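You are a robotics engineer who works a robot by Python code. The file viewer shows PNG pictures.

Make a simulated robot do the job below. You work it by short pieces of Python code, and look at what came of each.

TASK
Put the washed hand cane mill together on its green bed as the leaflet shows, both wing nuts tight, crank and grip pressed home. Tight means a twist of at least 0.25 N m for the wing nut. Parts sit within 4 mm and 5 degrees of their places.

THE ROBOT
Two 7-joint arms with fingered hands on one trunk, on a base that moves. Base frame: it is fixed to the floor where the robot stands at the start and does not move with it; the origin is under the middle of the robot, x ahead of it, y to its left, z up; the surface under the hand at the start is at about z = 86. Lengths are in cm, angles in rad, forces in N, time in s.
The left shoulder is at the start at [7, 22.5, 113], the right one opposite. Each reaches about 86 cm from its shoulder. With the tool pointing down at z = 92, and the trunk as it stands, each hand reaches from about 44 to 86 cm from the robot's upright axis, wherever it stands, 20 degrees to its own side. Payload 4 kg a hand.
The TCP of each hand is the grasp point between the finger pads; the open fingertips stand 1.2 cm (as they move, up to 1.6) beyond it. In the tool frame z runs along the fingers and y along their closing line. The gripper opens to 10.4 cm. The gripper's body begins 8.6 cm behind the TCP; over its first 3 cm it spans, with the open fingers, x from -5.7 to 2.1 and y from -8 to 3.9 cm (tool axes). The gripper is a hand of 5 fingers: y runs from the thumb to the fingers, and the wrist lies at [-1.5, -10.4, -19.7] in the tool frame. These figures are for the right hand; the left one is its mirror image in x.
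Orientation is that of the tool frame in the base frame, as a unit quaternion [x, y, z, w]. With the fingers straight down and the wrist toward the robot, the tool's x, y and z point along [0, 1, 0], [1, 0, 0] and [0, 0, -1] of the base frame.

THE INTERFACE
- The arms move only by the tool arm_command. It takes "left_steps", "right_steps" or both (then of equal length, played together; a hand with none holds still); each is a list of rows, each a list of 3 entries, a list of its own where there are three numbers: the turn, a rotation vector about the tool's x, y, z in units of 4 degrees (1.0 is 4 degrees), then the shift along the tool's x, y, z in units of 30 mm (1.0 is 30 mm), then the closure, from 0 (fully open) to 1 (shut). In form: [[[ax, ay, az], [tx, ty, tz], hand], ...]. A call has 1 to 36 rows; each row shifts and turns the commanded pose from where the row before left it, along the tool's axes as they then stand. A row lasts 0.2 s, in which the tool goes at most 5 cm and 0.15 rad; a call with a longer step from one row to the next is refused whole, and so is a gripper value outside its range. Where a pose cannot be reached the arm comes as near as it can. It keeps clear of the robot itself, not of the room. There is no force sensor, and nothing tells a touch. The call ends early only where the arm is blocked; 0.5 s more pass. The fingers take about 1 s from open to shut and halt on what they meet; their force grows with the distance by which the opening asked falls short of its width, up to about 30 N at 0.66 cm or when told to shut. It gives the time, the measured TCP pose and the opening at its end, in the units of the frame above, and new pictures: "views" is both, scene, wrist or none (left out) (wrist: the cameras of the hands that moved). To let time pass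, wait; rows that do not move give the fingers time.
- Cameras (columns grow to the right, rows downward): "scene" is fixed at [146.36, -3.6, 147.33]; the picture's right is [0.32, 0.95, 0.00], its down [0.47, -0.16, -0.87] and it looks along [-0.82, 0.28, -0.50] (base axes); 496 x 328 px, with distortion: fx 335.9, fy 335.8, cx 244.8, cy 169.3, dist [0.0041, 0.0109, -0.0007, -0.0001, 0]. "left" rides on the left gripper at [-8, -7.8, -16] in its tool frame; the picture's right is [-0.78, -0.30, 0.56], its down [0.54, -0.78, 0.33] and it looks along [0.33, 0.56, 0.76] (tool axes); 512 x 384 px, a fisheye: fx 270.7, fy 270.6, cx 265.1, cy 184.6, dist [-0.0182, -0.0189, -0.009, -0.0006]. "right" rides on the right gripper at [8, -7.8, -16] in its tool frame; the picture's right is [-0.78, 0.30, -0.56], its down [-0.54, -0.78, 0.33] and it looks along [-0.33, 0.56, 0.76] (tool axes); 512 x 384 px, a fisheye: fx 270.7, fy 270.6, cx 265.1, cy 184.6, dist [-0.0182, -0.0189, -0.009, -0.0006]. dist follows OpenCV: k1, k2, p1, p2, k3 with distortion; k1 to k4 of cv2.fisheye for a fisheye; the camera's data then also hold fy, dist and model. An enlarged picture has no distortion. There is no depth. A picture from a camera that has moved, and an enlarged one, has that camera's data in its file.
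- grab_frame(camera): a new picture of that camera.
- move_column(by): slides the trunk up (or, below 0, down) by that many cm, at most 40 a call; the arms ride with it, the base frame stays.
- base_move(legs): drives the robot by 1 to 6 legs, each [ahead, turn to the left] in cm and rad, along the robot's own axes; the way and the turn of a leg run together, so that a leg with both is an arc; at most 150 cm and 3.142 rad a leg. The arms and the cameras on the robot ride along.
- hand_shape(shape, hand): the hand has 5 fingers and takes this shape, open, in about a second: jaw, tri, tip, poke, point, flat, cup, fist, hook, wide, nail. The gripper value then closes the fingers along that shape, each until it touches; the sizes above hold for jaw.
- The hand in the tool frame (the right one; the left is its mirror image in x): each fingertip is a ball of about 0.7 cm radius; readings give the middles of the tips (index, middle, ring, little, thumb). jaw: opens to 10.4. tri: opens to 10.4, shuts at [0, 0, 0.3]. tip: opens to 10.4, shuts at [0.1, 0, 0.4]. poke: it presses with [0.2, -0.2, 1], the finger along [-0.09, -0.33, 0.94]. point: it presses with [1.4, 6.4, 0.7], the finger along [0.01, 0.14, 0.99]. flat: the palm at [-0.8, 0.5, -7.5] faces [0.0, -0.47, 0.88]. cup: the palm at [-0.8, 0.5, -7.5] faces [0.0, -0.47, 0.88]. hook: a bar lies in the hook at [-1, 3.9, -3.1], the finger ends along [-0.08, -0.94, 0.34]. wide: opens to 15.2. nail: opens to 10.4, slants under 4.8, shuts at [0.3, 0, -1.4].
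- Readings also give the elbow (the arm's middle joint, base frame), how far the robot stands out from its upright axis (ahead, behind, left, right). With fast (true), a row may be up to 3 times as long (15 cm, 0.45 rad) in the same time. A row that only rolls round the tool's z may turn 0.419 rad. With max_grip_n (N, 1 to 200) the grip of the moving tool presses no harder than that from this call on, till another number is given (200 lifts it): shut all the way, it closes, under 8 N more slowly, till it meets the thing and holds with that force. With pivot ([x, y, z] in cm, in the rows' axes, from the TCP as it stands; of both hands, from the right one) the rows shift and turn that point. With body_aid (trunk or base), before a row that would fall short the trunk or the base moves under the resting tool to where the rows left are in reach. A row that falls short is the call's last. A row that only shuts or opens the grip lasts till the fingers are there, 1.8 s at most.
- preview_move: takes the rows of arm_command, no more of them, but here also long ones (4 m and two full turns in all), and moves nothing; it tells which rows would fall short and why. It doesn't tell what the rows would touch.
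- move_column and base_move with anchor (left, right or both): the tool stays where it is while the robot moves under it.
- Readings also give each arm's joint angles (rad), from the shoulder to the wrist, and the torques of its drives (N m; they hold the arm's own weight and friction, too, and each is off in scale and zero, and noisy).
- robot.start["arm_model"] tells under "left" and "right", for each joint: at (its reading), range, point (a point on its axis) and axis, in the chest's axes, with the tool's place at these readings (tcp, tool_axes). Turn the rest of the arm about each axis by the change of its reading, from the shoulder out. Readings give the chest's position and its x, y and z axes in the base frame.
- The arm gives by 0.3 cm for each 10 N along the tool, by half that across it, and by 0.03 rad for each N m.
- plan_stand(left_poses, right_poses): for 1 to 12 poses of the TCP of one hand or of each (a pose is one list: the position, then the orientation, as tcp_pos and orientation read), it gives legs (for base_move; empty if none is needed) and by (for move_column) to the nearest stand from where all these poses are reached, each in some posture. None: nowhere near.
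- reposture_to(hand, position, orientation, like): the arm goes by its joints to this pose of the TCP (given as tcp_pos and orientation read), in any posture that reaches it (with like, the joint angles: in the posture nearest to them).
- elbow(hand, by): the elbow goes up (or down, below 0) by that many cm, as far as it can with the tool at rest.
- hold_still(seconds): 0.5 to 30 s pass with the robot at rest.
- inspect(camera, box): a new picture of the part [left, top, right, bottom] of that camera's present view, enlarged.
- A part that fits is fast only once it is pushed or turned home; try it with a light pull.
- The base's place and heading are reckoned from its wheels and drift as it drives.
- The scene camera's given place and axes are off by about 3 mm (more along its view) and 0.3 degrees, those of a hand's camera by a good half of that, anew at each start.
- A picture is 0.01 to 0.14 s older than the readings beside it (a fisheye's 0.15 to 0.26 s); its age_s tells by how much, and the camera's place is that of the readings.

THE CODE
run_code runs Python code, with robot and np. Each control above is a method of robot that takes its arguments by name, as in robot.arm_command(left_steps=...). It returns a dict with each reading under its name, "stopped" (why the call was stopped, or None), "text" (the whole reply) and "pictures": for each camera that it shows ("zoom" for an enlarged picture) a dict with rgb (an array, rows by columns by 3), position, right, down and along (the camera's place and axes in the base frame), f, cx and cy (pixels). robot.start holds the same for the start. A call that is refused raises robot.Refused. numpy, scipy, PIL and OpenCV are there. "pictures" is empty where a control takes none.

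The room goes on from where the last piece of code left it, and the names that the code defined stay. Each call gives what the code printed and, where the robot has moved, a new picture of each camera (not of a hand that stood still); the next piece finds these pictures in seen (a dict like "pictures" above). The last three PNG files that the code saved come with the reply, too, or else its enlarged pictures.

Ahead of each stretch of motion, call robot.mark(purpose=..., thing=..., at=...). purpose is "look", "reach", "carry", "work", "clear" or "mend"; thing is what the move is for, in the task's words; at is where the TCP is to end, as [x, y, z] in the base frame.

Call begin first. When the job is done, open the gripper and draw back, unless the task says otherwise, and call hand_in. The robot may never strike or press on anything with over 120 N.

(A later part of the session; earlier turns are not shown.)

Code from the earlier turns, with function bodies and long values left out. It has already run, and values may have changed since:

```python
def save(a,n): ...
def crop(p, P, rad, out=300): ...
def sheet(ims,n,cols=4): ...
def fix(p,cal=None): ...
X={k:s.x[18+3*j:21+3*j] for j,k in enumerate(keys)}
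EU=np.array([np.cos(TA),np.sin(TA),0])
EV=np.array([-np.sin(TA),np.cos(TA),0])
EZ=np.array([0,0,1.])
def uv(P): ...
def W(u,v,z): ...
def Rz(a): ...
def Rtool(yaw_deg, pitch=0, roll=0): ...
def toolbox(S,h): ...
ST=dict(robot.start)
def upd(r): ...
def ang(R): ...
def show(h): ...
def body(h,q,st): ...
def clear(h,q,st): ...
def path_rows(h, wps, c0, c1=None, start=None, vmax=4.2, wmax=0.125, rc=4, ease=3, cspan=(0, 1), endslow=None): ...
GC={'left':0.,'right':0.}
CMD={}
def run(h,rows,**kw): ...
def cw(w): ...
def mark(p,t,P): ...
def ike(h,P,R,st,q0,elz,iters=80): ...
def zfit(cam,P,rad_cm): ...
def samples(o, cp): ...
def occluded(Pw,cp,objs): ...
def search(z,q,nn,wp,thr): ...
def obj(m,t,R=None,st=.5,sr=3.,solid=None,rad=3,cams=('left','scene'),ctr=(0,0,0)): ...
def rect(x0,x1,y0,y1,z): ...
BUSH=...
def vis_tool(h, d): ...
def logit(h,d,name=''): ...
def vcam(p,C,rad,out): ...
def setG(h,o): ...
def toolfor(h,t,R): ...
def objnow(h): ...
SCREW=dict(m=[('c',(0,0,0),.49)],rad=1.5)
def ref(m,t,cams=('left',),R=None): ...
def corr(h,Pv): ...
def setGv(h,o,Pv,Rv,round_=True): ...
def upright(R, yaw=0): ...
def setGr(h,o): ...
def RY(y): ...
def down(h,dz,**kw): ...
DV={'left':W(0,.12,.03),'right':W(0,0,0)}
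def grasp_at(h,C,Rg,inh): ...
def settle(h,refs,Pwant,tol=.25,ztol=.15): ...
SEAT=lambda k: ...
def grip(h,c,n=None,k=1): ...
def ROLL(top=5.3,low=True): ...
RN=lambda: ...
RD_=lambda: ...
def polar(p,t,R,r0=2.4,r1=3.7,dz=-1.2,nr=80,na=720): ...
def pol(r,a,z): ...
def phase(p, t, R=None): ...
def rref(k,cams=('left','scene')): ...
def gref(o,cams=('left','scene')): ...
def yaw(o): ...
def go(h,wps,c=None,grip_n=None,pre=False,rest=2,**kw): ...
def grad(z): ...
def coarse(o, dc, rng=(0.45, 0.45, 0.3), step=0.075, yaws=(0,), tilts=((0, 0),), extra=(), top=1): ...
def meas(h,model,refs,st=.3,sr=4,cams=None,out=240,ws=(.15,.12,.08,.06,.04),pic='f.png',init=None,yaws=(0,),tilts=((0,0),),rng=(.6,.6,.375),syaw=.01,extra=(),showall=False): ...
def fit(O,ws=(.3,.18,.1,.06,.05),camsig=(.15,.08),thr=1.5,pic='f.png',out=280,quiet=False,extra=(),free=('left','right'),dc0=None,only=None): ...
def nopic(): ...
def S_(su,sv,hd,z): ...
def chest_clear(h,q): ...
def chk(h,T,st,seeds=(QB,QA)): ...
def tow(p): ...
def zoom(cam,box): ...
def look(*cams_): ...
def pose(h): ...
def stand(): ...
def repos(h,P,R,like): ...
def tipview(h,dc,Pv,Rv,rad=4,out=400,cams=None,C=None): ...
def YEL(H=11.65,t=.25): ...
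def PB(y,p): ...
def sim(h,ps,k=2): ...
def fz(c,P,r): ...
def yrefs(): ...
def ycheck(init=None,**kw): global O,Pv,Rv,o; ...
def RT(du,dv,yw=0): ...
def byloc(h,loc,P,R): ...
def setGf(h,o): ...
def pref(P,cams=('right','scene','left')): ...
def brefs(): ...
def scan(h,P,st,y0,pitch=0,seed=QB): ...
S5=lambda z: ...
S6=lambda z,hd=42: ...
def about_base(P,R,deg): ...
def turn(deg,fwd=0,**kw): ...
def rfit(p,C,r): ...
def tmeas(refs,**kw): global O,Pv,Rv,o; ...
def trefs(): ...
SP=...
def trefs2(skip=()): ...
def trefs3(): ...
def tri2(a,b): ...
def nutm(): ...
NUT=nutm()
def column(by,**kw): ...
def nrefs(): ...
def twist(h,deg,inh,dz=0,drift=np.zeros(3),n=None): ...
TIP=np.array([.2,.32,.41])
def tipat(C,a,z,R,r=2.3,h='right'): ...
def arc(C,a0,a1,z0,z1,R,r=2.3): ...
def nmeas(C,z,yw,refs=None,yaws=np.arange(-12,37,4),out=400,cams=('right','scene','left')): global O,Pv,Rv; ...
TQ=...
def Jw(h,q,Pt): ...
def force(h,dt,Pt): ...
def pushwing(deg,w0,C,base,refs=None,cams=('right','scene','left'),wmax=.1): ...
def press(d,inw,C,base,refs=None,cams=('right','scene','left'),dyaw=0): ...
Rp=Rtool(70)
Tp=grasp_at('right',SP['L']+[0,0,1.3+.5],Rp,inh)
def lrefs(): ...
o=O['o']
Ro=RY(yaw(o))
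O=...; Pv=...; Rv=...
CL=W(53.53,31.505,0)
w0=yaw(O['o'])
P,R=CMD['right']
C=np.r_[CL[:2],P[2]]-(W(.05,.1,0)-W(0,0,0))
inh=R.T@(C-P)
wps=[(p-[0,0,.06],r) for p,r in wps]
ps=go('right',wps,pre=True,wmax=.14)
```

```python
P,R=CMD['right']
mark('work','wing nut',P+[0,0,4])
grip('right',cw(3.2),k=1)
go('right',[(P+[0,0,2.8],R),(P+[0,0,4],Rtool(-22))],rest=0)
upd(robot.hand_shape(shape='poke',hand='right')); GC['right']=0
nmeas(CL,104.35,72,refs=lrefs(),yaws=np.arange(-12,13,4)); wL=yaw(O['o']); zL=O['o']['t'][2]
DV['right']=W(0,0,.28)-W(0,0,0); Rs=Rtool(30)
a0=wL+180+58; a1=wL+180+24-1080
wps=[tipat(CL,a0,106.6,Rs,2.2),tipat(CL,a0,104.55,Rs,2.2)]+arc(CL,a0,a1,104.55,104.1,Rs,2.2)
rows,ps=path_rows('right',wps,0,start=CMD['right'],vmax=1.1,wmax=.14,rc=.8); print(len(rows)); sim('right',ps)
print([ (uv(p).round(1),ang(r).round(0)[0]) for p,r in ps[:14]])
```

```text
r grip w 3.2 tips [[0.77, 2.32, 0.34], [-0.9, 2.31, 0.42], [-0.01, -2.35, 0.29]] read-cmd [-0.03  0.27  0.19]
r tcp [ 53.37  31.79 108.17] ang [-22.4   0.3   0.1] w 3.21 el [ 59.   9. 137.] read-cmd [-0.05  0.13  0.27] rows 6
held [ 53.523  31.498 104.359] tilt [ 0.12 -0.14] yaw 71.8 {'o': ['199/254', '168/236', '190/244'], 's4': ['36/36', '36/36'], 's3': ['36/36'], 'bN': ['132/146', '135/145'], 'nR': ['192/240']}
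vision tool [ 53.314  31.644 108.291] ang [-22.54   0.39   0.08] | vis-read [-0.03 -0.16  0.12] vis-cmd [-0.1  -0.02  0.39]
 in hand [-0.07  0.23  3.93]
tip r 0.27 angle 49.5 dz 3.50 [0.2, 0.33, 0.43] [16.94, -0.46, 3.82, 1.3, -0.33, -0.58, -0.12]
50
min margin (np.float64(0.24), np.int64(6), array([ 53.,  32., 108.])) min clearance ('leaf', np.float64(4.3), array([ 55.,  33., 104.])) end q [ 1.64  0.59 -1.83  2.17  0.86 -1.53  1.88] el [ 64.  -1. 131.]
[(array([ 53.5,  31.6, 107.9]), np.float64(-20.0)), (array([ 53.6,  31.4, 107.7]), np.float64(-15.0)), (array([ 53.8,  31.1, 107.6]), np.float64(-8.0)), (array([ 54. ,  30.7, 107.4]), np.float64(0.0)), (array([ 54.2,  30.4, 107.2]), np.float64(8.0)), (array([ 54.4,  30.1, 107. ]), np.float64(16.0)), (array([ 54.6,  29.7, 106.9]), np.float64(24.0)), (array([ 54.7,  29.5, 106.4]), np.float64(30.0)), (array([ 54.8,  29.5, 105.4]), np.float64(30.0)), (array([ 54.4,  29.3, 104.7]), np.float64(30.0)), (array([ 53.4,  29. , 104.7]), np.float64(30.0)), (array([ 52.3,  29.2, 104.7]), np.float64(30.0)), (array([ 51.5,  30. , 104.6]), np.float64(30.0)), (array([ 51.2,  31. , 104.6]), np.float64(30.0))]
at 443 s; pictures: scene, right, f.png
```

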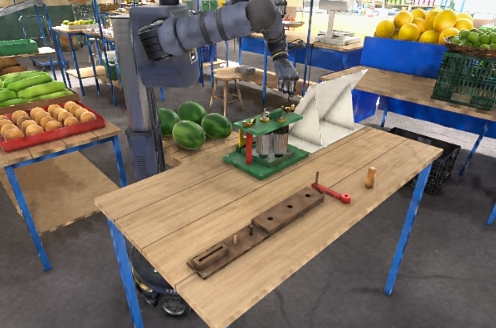

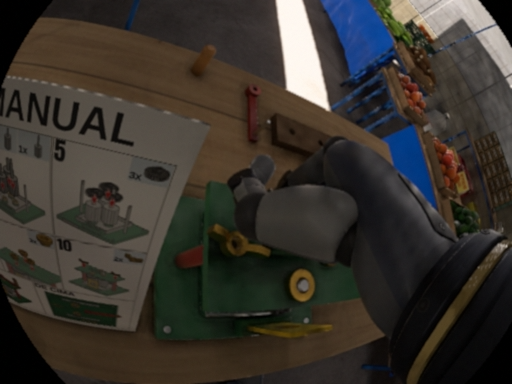

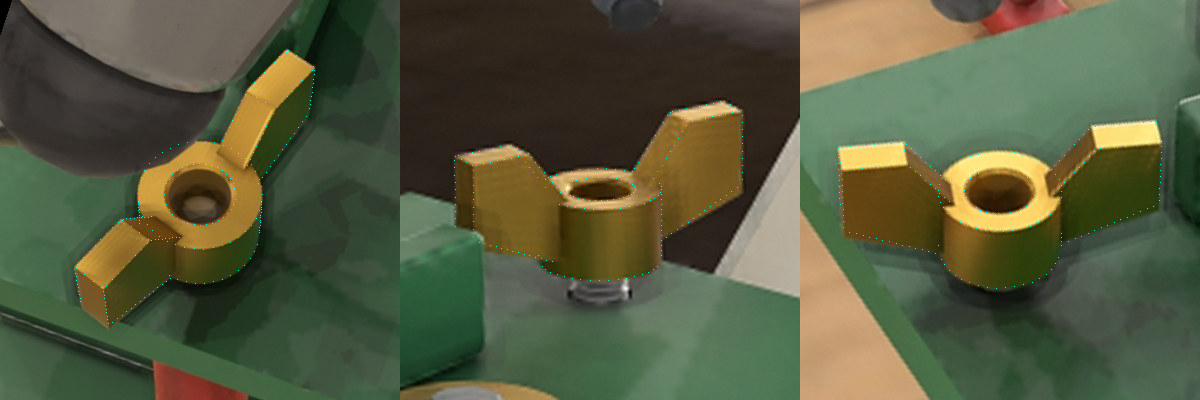

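```python
Rs=Rtool(-15)
a0=wL+180+58; a1=wL+180+24-1260
wps=[tipat(CL,a0,106.6,Rs,2.2),tipat(CL,a0,104.55,Rs,2.2)]+arc(CL,a0,a1,104.55,104.03,Rs,2.2)
rows,ps=path_rows('right',wps,0,start=CMD['right'],vmax=1.12,wmax=.14,rc=.8); print(len(rows)); sim('right',ps)
mark('work','wing nut',wps[-1][0])
k=1+int((a0-(wL+180+24-540))/10)
go('right',wps[:k+1],vmax=1.12,rc=.8)
nmeas(CL,104.13,wL,refs=lrefs(),yaws=np.arange(-16,25,4)); print('wing expected',wL%180,'found',yaw(O['o'])%180,'z expected',zL-.225)
```

```text
51
min margin (np.float64(0.24), np.int64(6), array([ 54.,  31., 108.])) min clearance ('leaf', np.float64(3.8), array([ 55.,  33., 104.])) end q [ 1.79  0.17 -1.99  1.75  1.36 -1.7   2.55] el [ 59.  11. 136.]
r tcp [ 52.68  33.73 104.66] ang [-15.4   0.5   0.1] w 0.0 el [ 58.  10. 136.] read-cmd [-0.02  0.18  0.21] rows 28
held [ 53.508  31.52  104.156] tilt [0.27 0.22] yaw 77.1 {'o': ['45/248', '171/234', '135/252'], 's4': ['36/36', '36/36'], 's3': ['36/36'], 'bN': ['133/146', '60/145'], 'nR': ['179/240']}
vision tool [ 52.758  33.691 104.597] ang [-15.68   0.17   0.01] | vis-read [ 0.08 -0.04 -0.06] vis-cmd [0.06 0.15 0.15]
 in hand [-1.89  1.31  0.44]
tip r 2.34 angle 102.6 dz 0.12 [0.17, 0.2, 0.32] [16.9, 0.45, 2.98, 1.2, -0.37, -0.96, -0.1]
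wing expected 71.7560335043922 found 77.06153879167738 z expected 104.13398114203247
at 450 s; pictures: scene, right, f.png
```

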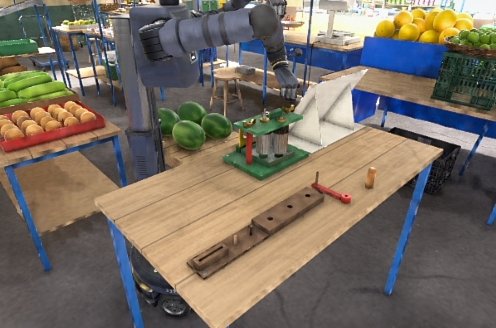

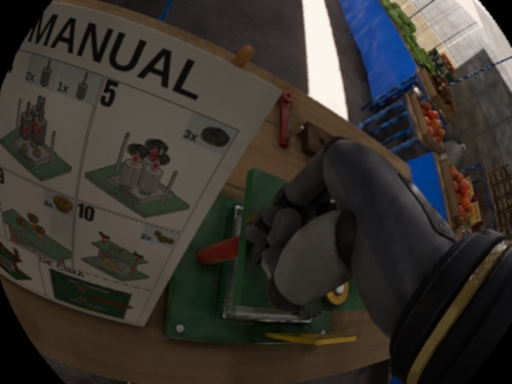

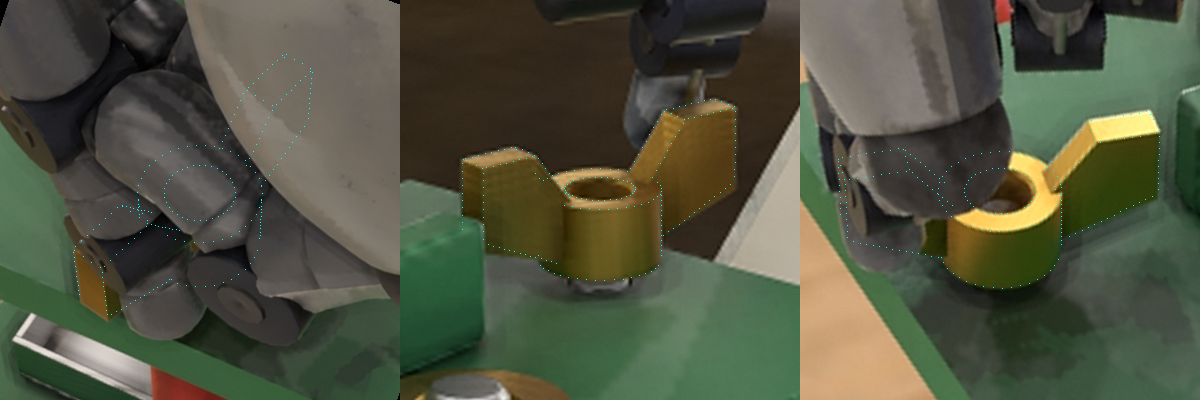

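```python
DV['right']=W(.03,.05,.18)-W(0,0,0)
a0=wL+180+24-540; a1=a0-790
wps=arc(CL,a0,a1,104.3,104.02,Rs,2.2)
mark('work','wing nut',wps[-1][0])
go('right',wps,vmax=1.12,rc=.8)
nmeas(CL,103.82,77-790,refs=lrefs(),yaws=np.arange(-16,41,4)); print('wing expected',(77-790)%180,'found',yaw(O['o'])%180)
TQ.append(('Lfree',np.array(ST['right_joint angles']),np.array(ST['right_joint torques'])))
```

```text
r tcp [ 55.02  32.46 104.5 ] ang [-15.4   0.5   0.1] w 0.0 el [ 60.   9. 136.] read-cmd [-0.1   0.16  0.25] rows 32
held [ 53.518  31.501 103.807] tilt [ 0.28 -0.11] yaw 4.5 {'o': ['91/251', '156/235', '138/234'], 's4': ['36/36', '36/36'], 's3': ['36/36'], 'bN': ['134/146', '127/145'], 'nR': ['182/240']}
vision tool [ 54.862  32.498 104.633] ang [-15.29   0.45   0.09] | vis-read [-0.16  0.04  0.13] vis-cmd [-0.26  0.2   0.38]
 in hand [-1.32 -1.04  0.81]
tip r 1.94 angle 34.3 dz 0.37 [0.16, 0.22, 0.46] [16.91, 0.49, 2.94, 1.52, -0.33, -1.04, -0.13]
wing expected 7 found 4.489384624523427
at 456 s; pictures: scene, right, f.png
```

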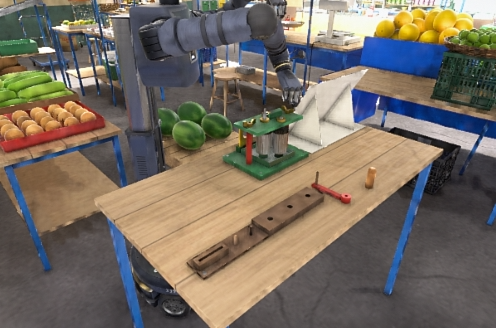

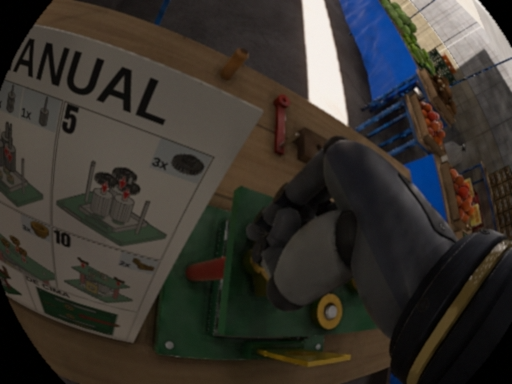

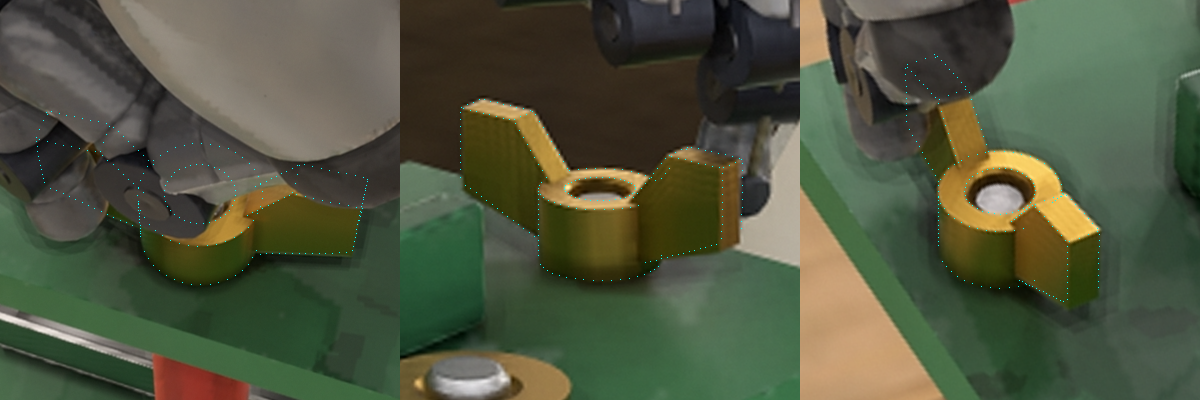

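```python
DV['right']=W(-.05,.1,.3)-W(0,0,0)
a0=30; a1=a0-78; n=8
wps=[tipat(CL,a0+(a1-a0)*f,104.0,Rtool(-15+20*f),2.25+.15*min(1,2*f)) for f in np.linspace(0,1,n+1)[1:]]
mark('work','wing nut',wps[-1][0])
go('right',wps,vmax=.6,rc=.8)
def lcheck(wexp,base):
    nmeas(CL,103.79,wexp,refs=lrefs(),yaws=np.arange(-12,45,4)); TQ.append(('L',np.array(ST['right_joint angles']),np.array(ST['right_joint torques'])))
    tp=Pv+Rv@np.array(ST['right_fingertips'][0]); print('tip in nut frame',(O['o']['R'].T@(tp-O['o']['t'])).round(2))
    F,res=force('right',TQ[-1][2]-np.array(base),tp); print('force',(Rv.T@F).round(1),'res',res.round(2),'twist Nm',(np.cross(tp-O['o']['t'],F)[2]/100).round(2)); return tp
bL=np.array([16.5,-.3,3.6,1.4,-.5,-.65,-.12])
tp=lcheck(-72,bL)
```

```text
r tcp [ 54.94  29.49 104.32] ang [4.6 0.1 0.4] w 0.0 el [ 62.   4. 137.] read-cmd [0.05 0.1  0.21] rows 10
held [ 53.53   31.498 103.786] tilt [-0.19  0.15] yaw -59.6 {'o': ['203/258', '69/217', '165/237'], 's4': ['36/36', '36/36'], 's3': ['36/36'], 'bN': ['135/146', '131/145'], 'nR': ['183/240']}
vision tool [ 54.929  29.511 104.565] ang [4.6  0.18 0.35] | vis-read [-0.01  0.02  0.25] vis-cmd [0.04 0.12 0.46]
 in hand [ 2.09 -1.24  0.79]
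tip r 2.56 angle -45.0 dz 0.28 [0.14, 0.42, 0.5] [15.09, -1.21, 3.89, 3.28, 0.22, -0.22, -0.18]
tip in nut frame [2.48 0.64 0.27]
force [-1.3 -4.6  0.1] res [-0.23  0.21  0.03  0.2  -0.11 -0.04  0.04] twist Nm -0.11
at 459 s; pictures: scene, right, f.png
```

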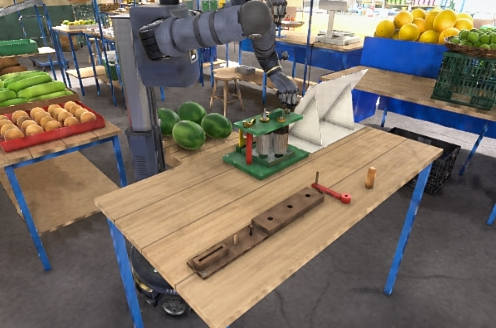

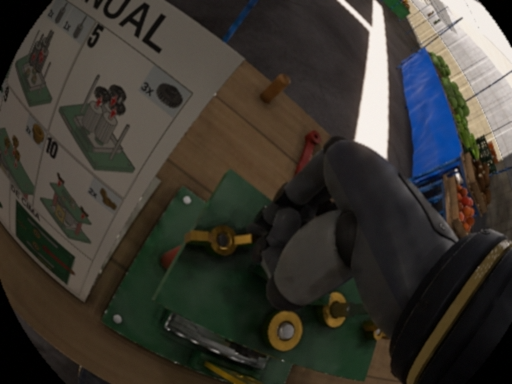

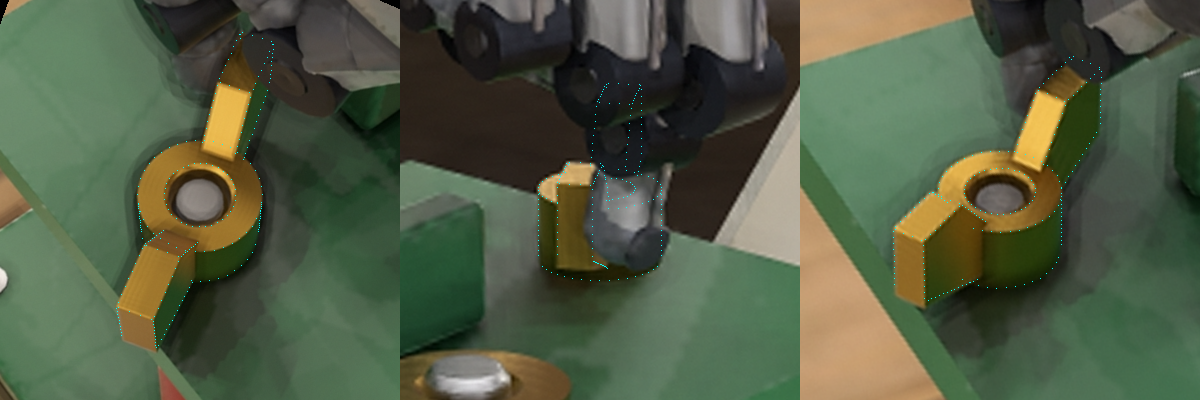

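```python
a0=a1; a1=a0-45; n=5; Rs=Rtool(5)
wps=[tipat(CL,a0+(a1-a0)*f,103.95,Rs,2.4-.3*min(1,2.5*f)) for f in np.linspace(0,1,n+1)[1:]]
mark('work','wing nut',wps[-1][0])
go('right',wps,vmax=.45,rc=.8)
tp=lcheck(-100,bL)
```

```text
r tcp [ 53.7   29.13 104.31] ang [4.3 0.4 0.4] w 0.0 el [ 62.   5. 138.] read-cmd [0.53 0.05 0.25] rows 8
held [ 53.552  31.48  103.753] tilt [-0.06  0.41] yaw -86.3 {'o': ['192/253', '101/222', '176/251'], 's4': ['36/36', '36/36'], 's3': ['36/36'], 'bN': ['137/146', '100/145'], 'nR': ['181/240']}
vision tool [ 53.633  28.935 104.342] ang [4.1  0.36 0.36] | vis-read [-0.07 -0.2   0.03] vis-cmd [ 0.46 -0.15  0.28]
 in hand [2.54 0.1  0.6 ]
tip r 2.47 angle -72.7 dz 0.08 [0.14, 0.66, 0.51] [13.67, -3.24, 5.17, 4.74, 0.62, 1.17, -0.18]
tip in nut frame [2.4  0.58 0.07]
force [  1.1 -10.1   1.7] res [-0.27  0.28  0.02  0.27 -0.15 -0.04  0.04] twist Nm -0.24
at 461 s; pictures: scene, right, f.png
```

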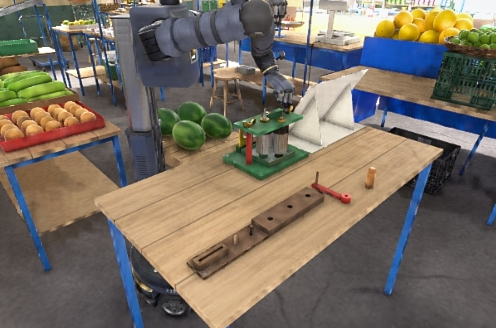

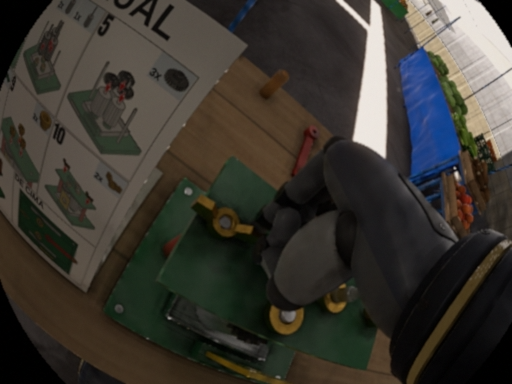

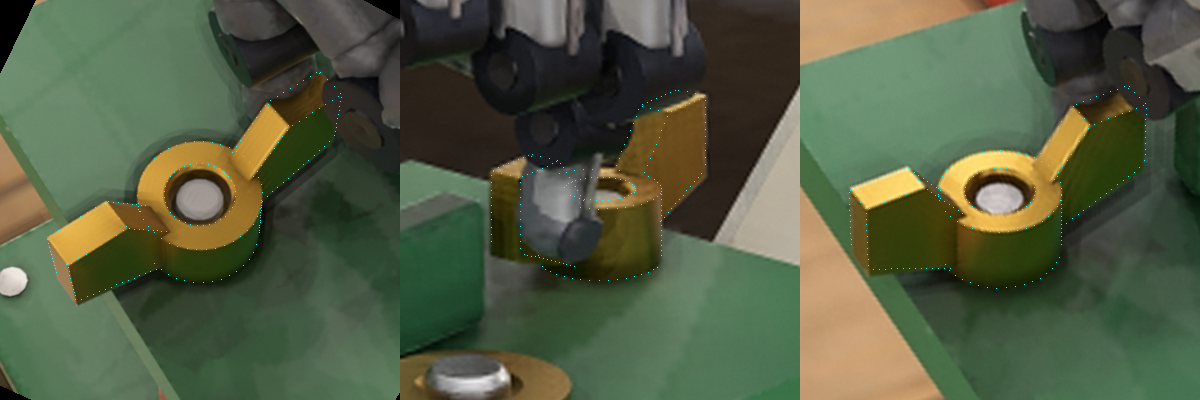

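```python
def wingpose(al,lag,yw,rc=2.2,z=103.95,C=CL):
    e=np.cos(np.radians(al))*EU+np.sin(np.radians(al))*EV; n=np.cross(e,EZ); R=Rtool(yw)
    return (np.r_[C[:2],z]+rc*e+(lag-.6)*n-R@TIP-DV['right'],R)
print(uv(wingpose(-86.3,.85,5)[0]),uv(CMD['right'][0]))
wps=[wingpose(-86.3-30*f,.85+.5*f,5-15*f,rc=2.15) for f in(.25,.5,.75,1)]
mark('work','wing nut',wps[-1][0])
go('right',wps,vmax=.4,rc=.8)
tp=lcheck(-120,np.array([16.6,-.1,3.4,1.4,-.45,-.75,-.12]))
```

```text
[ 53.171  28.966 104.06 ] [ 53.169  29.081 104.06 ]
r tcp [ 52.27  29.23 104.28] ang [-10.8   0.5  -0.2] w 0.0 el [ 60.   8. 136.] read-cmd [ 0.67 -0.44  0.22] rows 9
held [ 53.597  31.469 103.713] tilt [ 0.15 -0.27] yaw -114.0 {'o': ['195/251', '140/241', '156/245'], 's4': ['36/36', '36/36'], 's3': ['36/36'], 'bN': ['132/146', '25/145'], 'nR': ['183/240']}
vision tool [ 52.374  29.057 104.378] ang [-10.08   0.26   0.17] | vis-read [ 0.1  -0.17  0.1 ] vis-cmd [ 0.77 -0.61  0.32]
 in hand [2.59 0.78 0.68]
tip r 2.23 angle -95.7 dz 0.19 [0.36, 0.95, 0.48] [14.1, -5.83, 7.68, 4.2, 0.4, 2.08, -0.3]
tip in nut frame [2.12 0.7  0.2 ]
force [  2.7 -14.9   0.3] res [-0.55 -0.33  0.17 -0.03 -0.11 -0.14 -0.04] twist Nm -0.33
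at 463 s; pictures: scene, right, f.png
```

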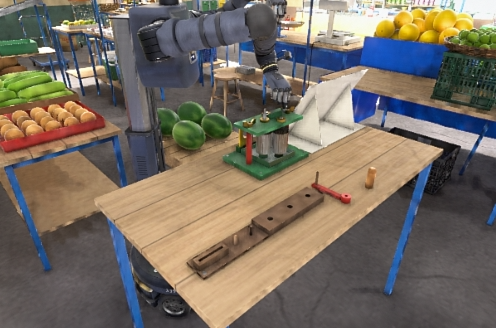

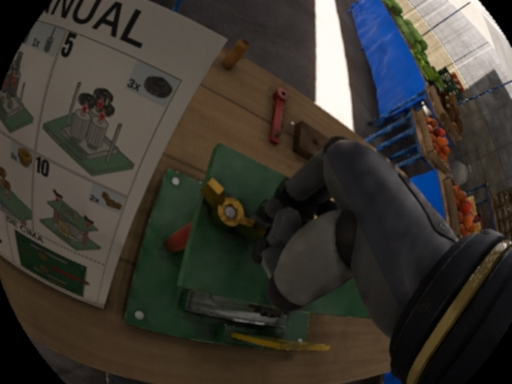

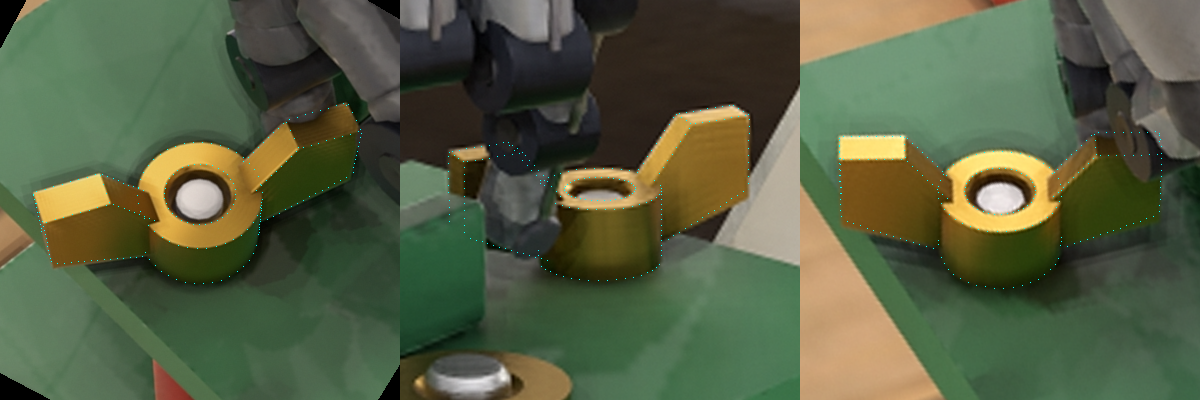

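```python
wps=[wingpose(-116.3-15*f,1.35+.25*f,-10-12*f,rc=2.2) for f in(.5,1)]
mark('work','wing nut',wps[-1][0])
go('right',wps,vmax=.4,rc=.8)
tp=lcheck(-132,np.array([16.8,-.2,3.5,1.3,-.4,-.7,-.12]))
```

```text
r tcp [ 52.05  29.72 104.22] ang [-23.    0.6  -0.4] w 0.0 el [ 59.  10. 136.] read-cmd [ 1.05 -0.63  0.16] rows 7
held [ 53.529  31.492 103.773] tilt [0.09 0.09] yaw -120.9 {'o': ['192/251', '141/244', '141/246'], 's4': ['36/36', '36/36'], 's3': ['36/36'], 'bN': ['132/146', '4/145'], 'nR': ['182/240']}
vision tool [ 52.015  29.572 104.414] ang [-23.31   0.56  -0.39] | vis-read [-0.04 -0.15  0.19] vis-cmd [ 1.01 -0.77  0.35]
 in hand [2.36 0.62 0.64]
tip r 2.36 angle -109.0 dz 0.15 [0.01, 0.8, 0.5] [14.68, -8.18, 10.18, 4.24, 0.25, 4.25, -0.2]
tip in nut frame [2.31 0.49 0.15]
force [  4.4 -22.9   2. ] res [ 0.18  0.47 -0.06  0.42 -0.12  0.08  0.03] twist Nm -0.53
at 465 s; pictures: scene, right, f.png
```

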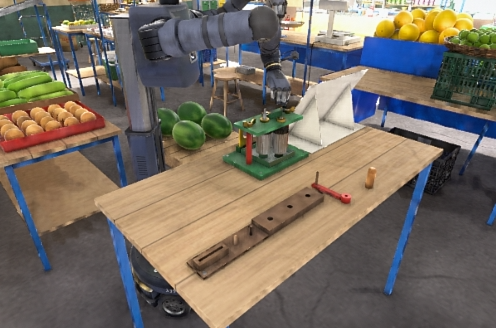

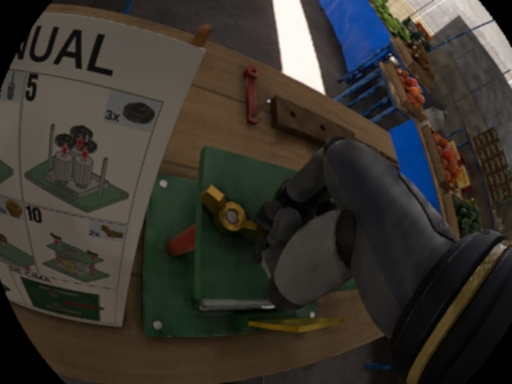

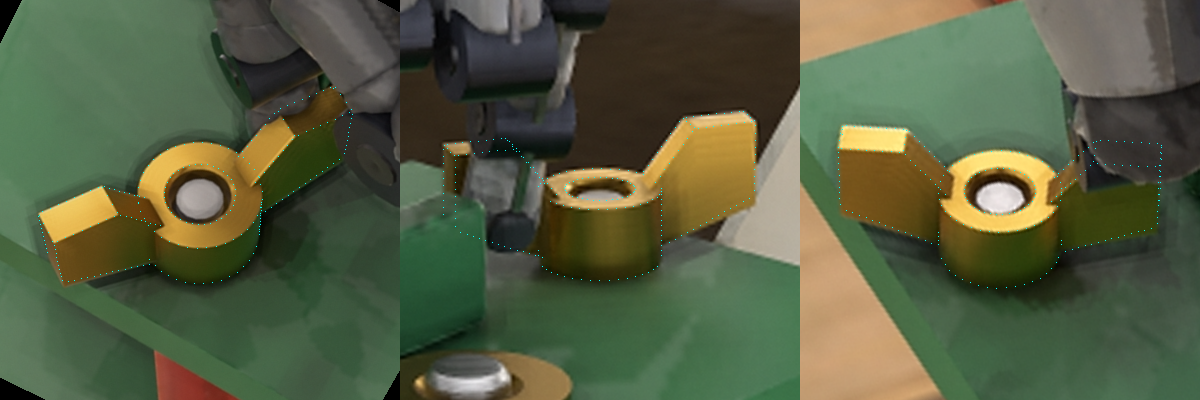

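```python
P,R=CMD['right']; T=wingpose(-121,-.45,-20,rc=2.2); tl=TQ[-1][2]
mark('clear','wing nut',T[0]+[0,0,6])
go('right',[T,(T[0]+[0,0,6],Rtool(-15))],vmax=1.6,rc=.4)
print('free',ST['right_joint torques']); F,res=force('right',tl-np.array(ST['right_joint torques']),tp+[0,0,6]); print('force was',(Rv.T@F).round(1),np.linalg.norm(F[:2]))
nmeas(CL,103.78,-121,refs=lrefs(),yaws=(-4,0,4,8))
ck=W(84,19,87.5); ZC={'r':zfit('right',ck,8.5),'s':zfit('scene',ck,6)}
sheet([crop(fix(ZC['r']),ck,8,700),crop(fix(ZC['s']),ck,8,700)],'a.png',2)
save(zfit('left',W(53.5,21.5,102),16)['rgb'],'b.png')
```

```text
r tcp [ 52.9   28.95 110.3 ] ang [-15.2   0.    0.3] w 0.0 el [ 59.   6. 141.] read-cmd [-0.07  0.05  0.24] rows 10
free [15.38, -0.11, 3.86, 0.8, -0.46, -0.63, -0.04]
force was [  2.7 -23.5   0.5] 23.60028783916819
held [ 53.53   31.491 103.775] tilt [ 0.04 -0.11] yaw -122.0 {'o': ['219/252', '165/245', '172/246'], 's4': ['36/36', '36/36'], 's3': ['36/36'], 'bN': ['131/146', '102/145'], 'nR': ['181/240']}
vision tool [ 52.77   28.865 110.422] ang [-15.22   0.03   0.22] | vis-read [-0.13 -0.09  0.12] vis-cmd [-0.21 -0.04  0.36]
 in hand [2.71 0.05 6.66]
tip r 2.52 angle -106.4 dz 6.37 [0.21, -0.01, 0.28] [15.38, -0.11, 3.86, 0.8, -0.46, -0.63, -0.04]
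at 467 s; pictures: scene, right, left, f.png, a.png, b.png
```

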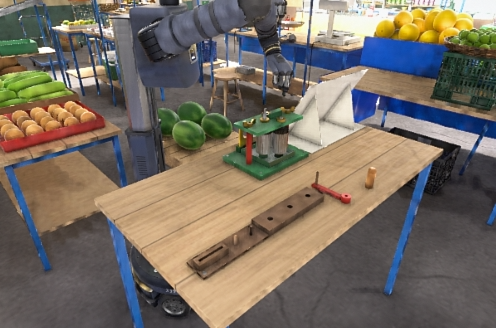

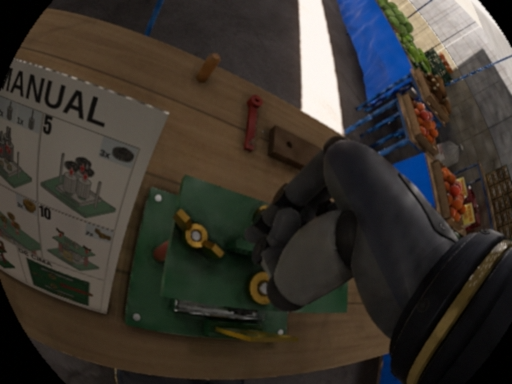

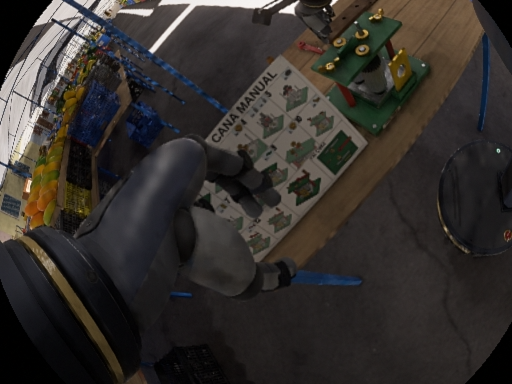

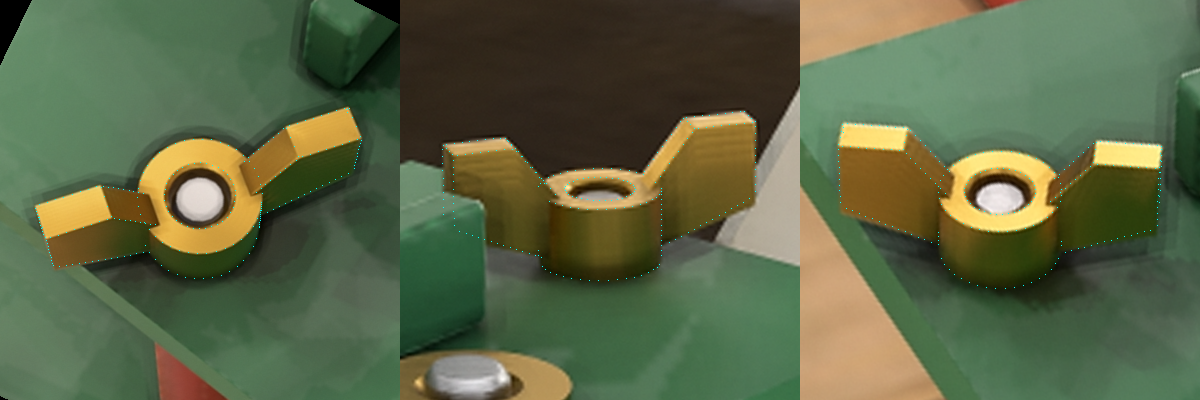

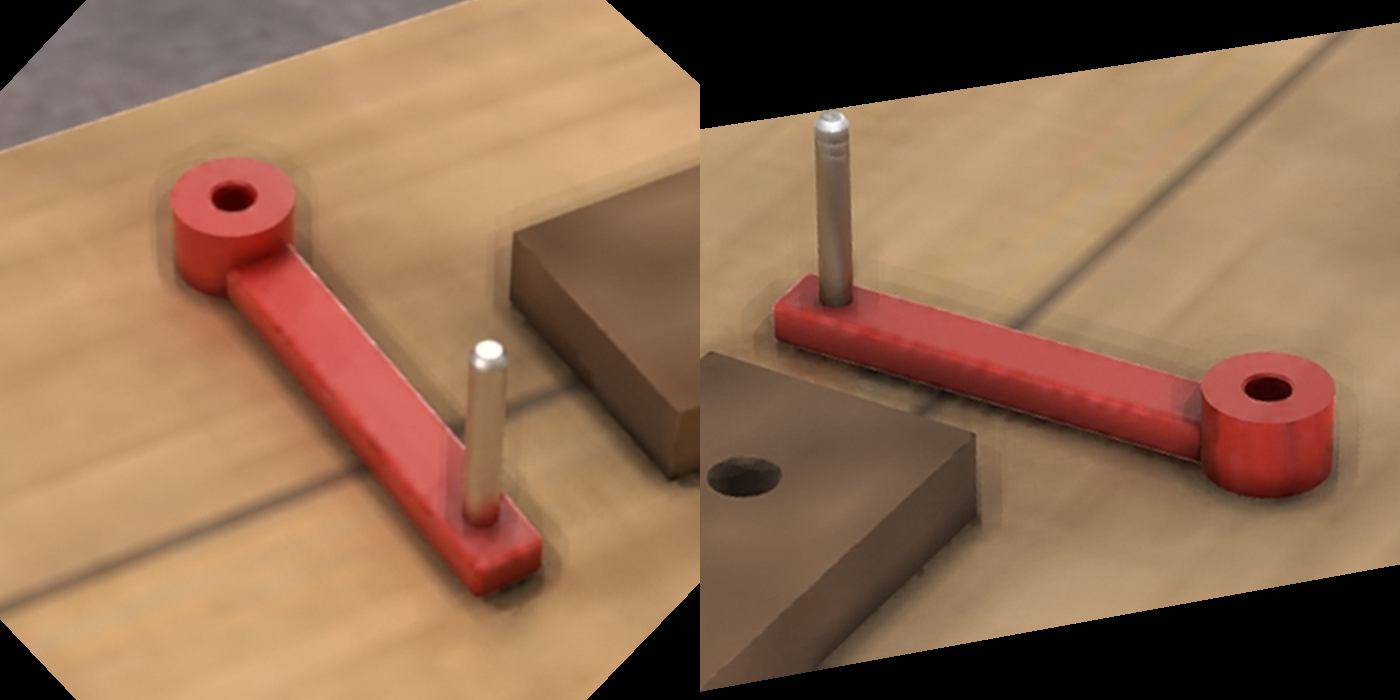

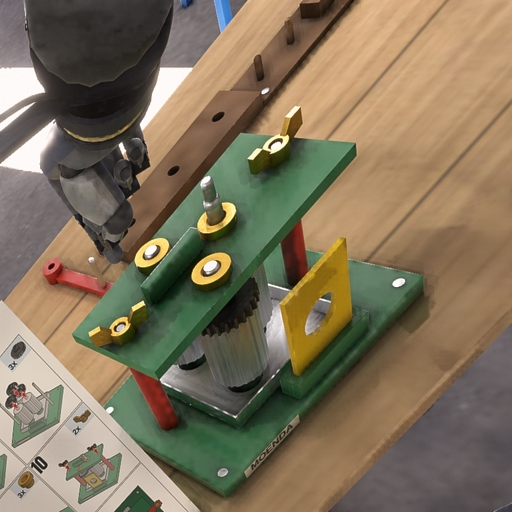

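```python
va=vcam(fix(ZC['r']),ck,8,700); vb=vcam(fix(ZC['s']),ck,8,700)
for a,b in[((233,196),(568,387)),((488,349),(131,117)),((482,517),(136,298)),((541,540),(75,307)),((541,566),(75,336)),((476,568),(108,275))]: print(uv(tri2(a,b)))
def crankm(L=11.0,E=12.0,hw=.9,ph=4.0,pr=.4):
    m=[('c',(0,0,0),1.498),('c',(0,0,0),.54),('s',(0,0),1.5,-1.9,-.1),('c',(0,0,-2),1.49,'near'),('s',(L,0),pr,-.8,ph-.4),('c',(L,0,ph),pr-.14)]
    for sy in(hw,-hw): m+=[('l',(1.4,sy,-1.02),(E,sy,-1.02)),('l',(1.4,sy,-1.97),(E,sy,-1.97),(0,sy,0))]
    m+=[('l',(E,-hw,-1.02),(E,hw,-1.02))]
    return dict(m=m,solid=[((0,0),1.5,-2,0,.55),((L,0),pr,-1,ph),('box',(1,-hw,-2),(E,hw,-1.02))],rad=8,ctr=(5.3,0,0))
CRK=crankm()
oc=obj(CRK,W(89.54,19.15,88.12),RY(181.5),st=(.3,.3,.03),sr=(.1,.1,3),cams=('right','scene')); oc['z']={'right':ZC['r'],'scene':ZC['s']}
dc=fit({'ck':oc,'L':ref(NUT,W(53.53,31.495,103.775),('right',),RY(-122)),'s4':ref(SCREW,X['s4'],('right',))},camsig=(.25,.15),pic='f.png',out=700,only=['ck'])
```

```text
[89.516 19.18  88.117]
[78.357 18.878 92.085]
[78.302 18.891 87.211]
[77.188 18.049 87.085]
[77.156 18.032 86.284]
[77.12  19.667 87.106]
ck [89.613 18.999 88.192] tilt [ 0.24 -0.16] yaw -177.69 {'right': '188/421', 'scene': '210/431'}
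L {'right': '222/252'} s4 {'right': '36/36'}  cam right [ 0.08  0.14 -0.01] [ 0.09  0.12 -0.2 ]
at 467 s; pictures: f.png
```

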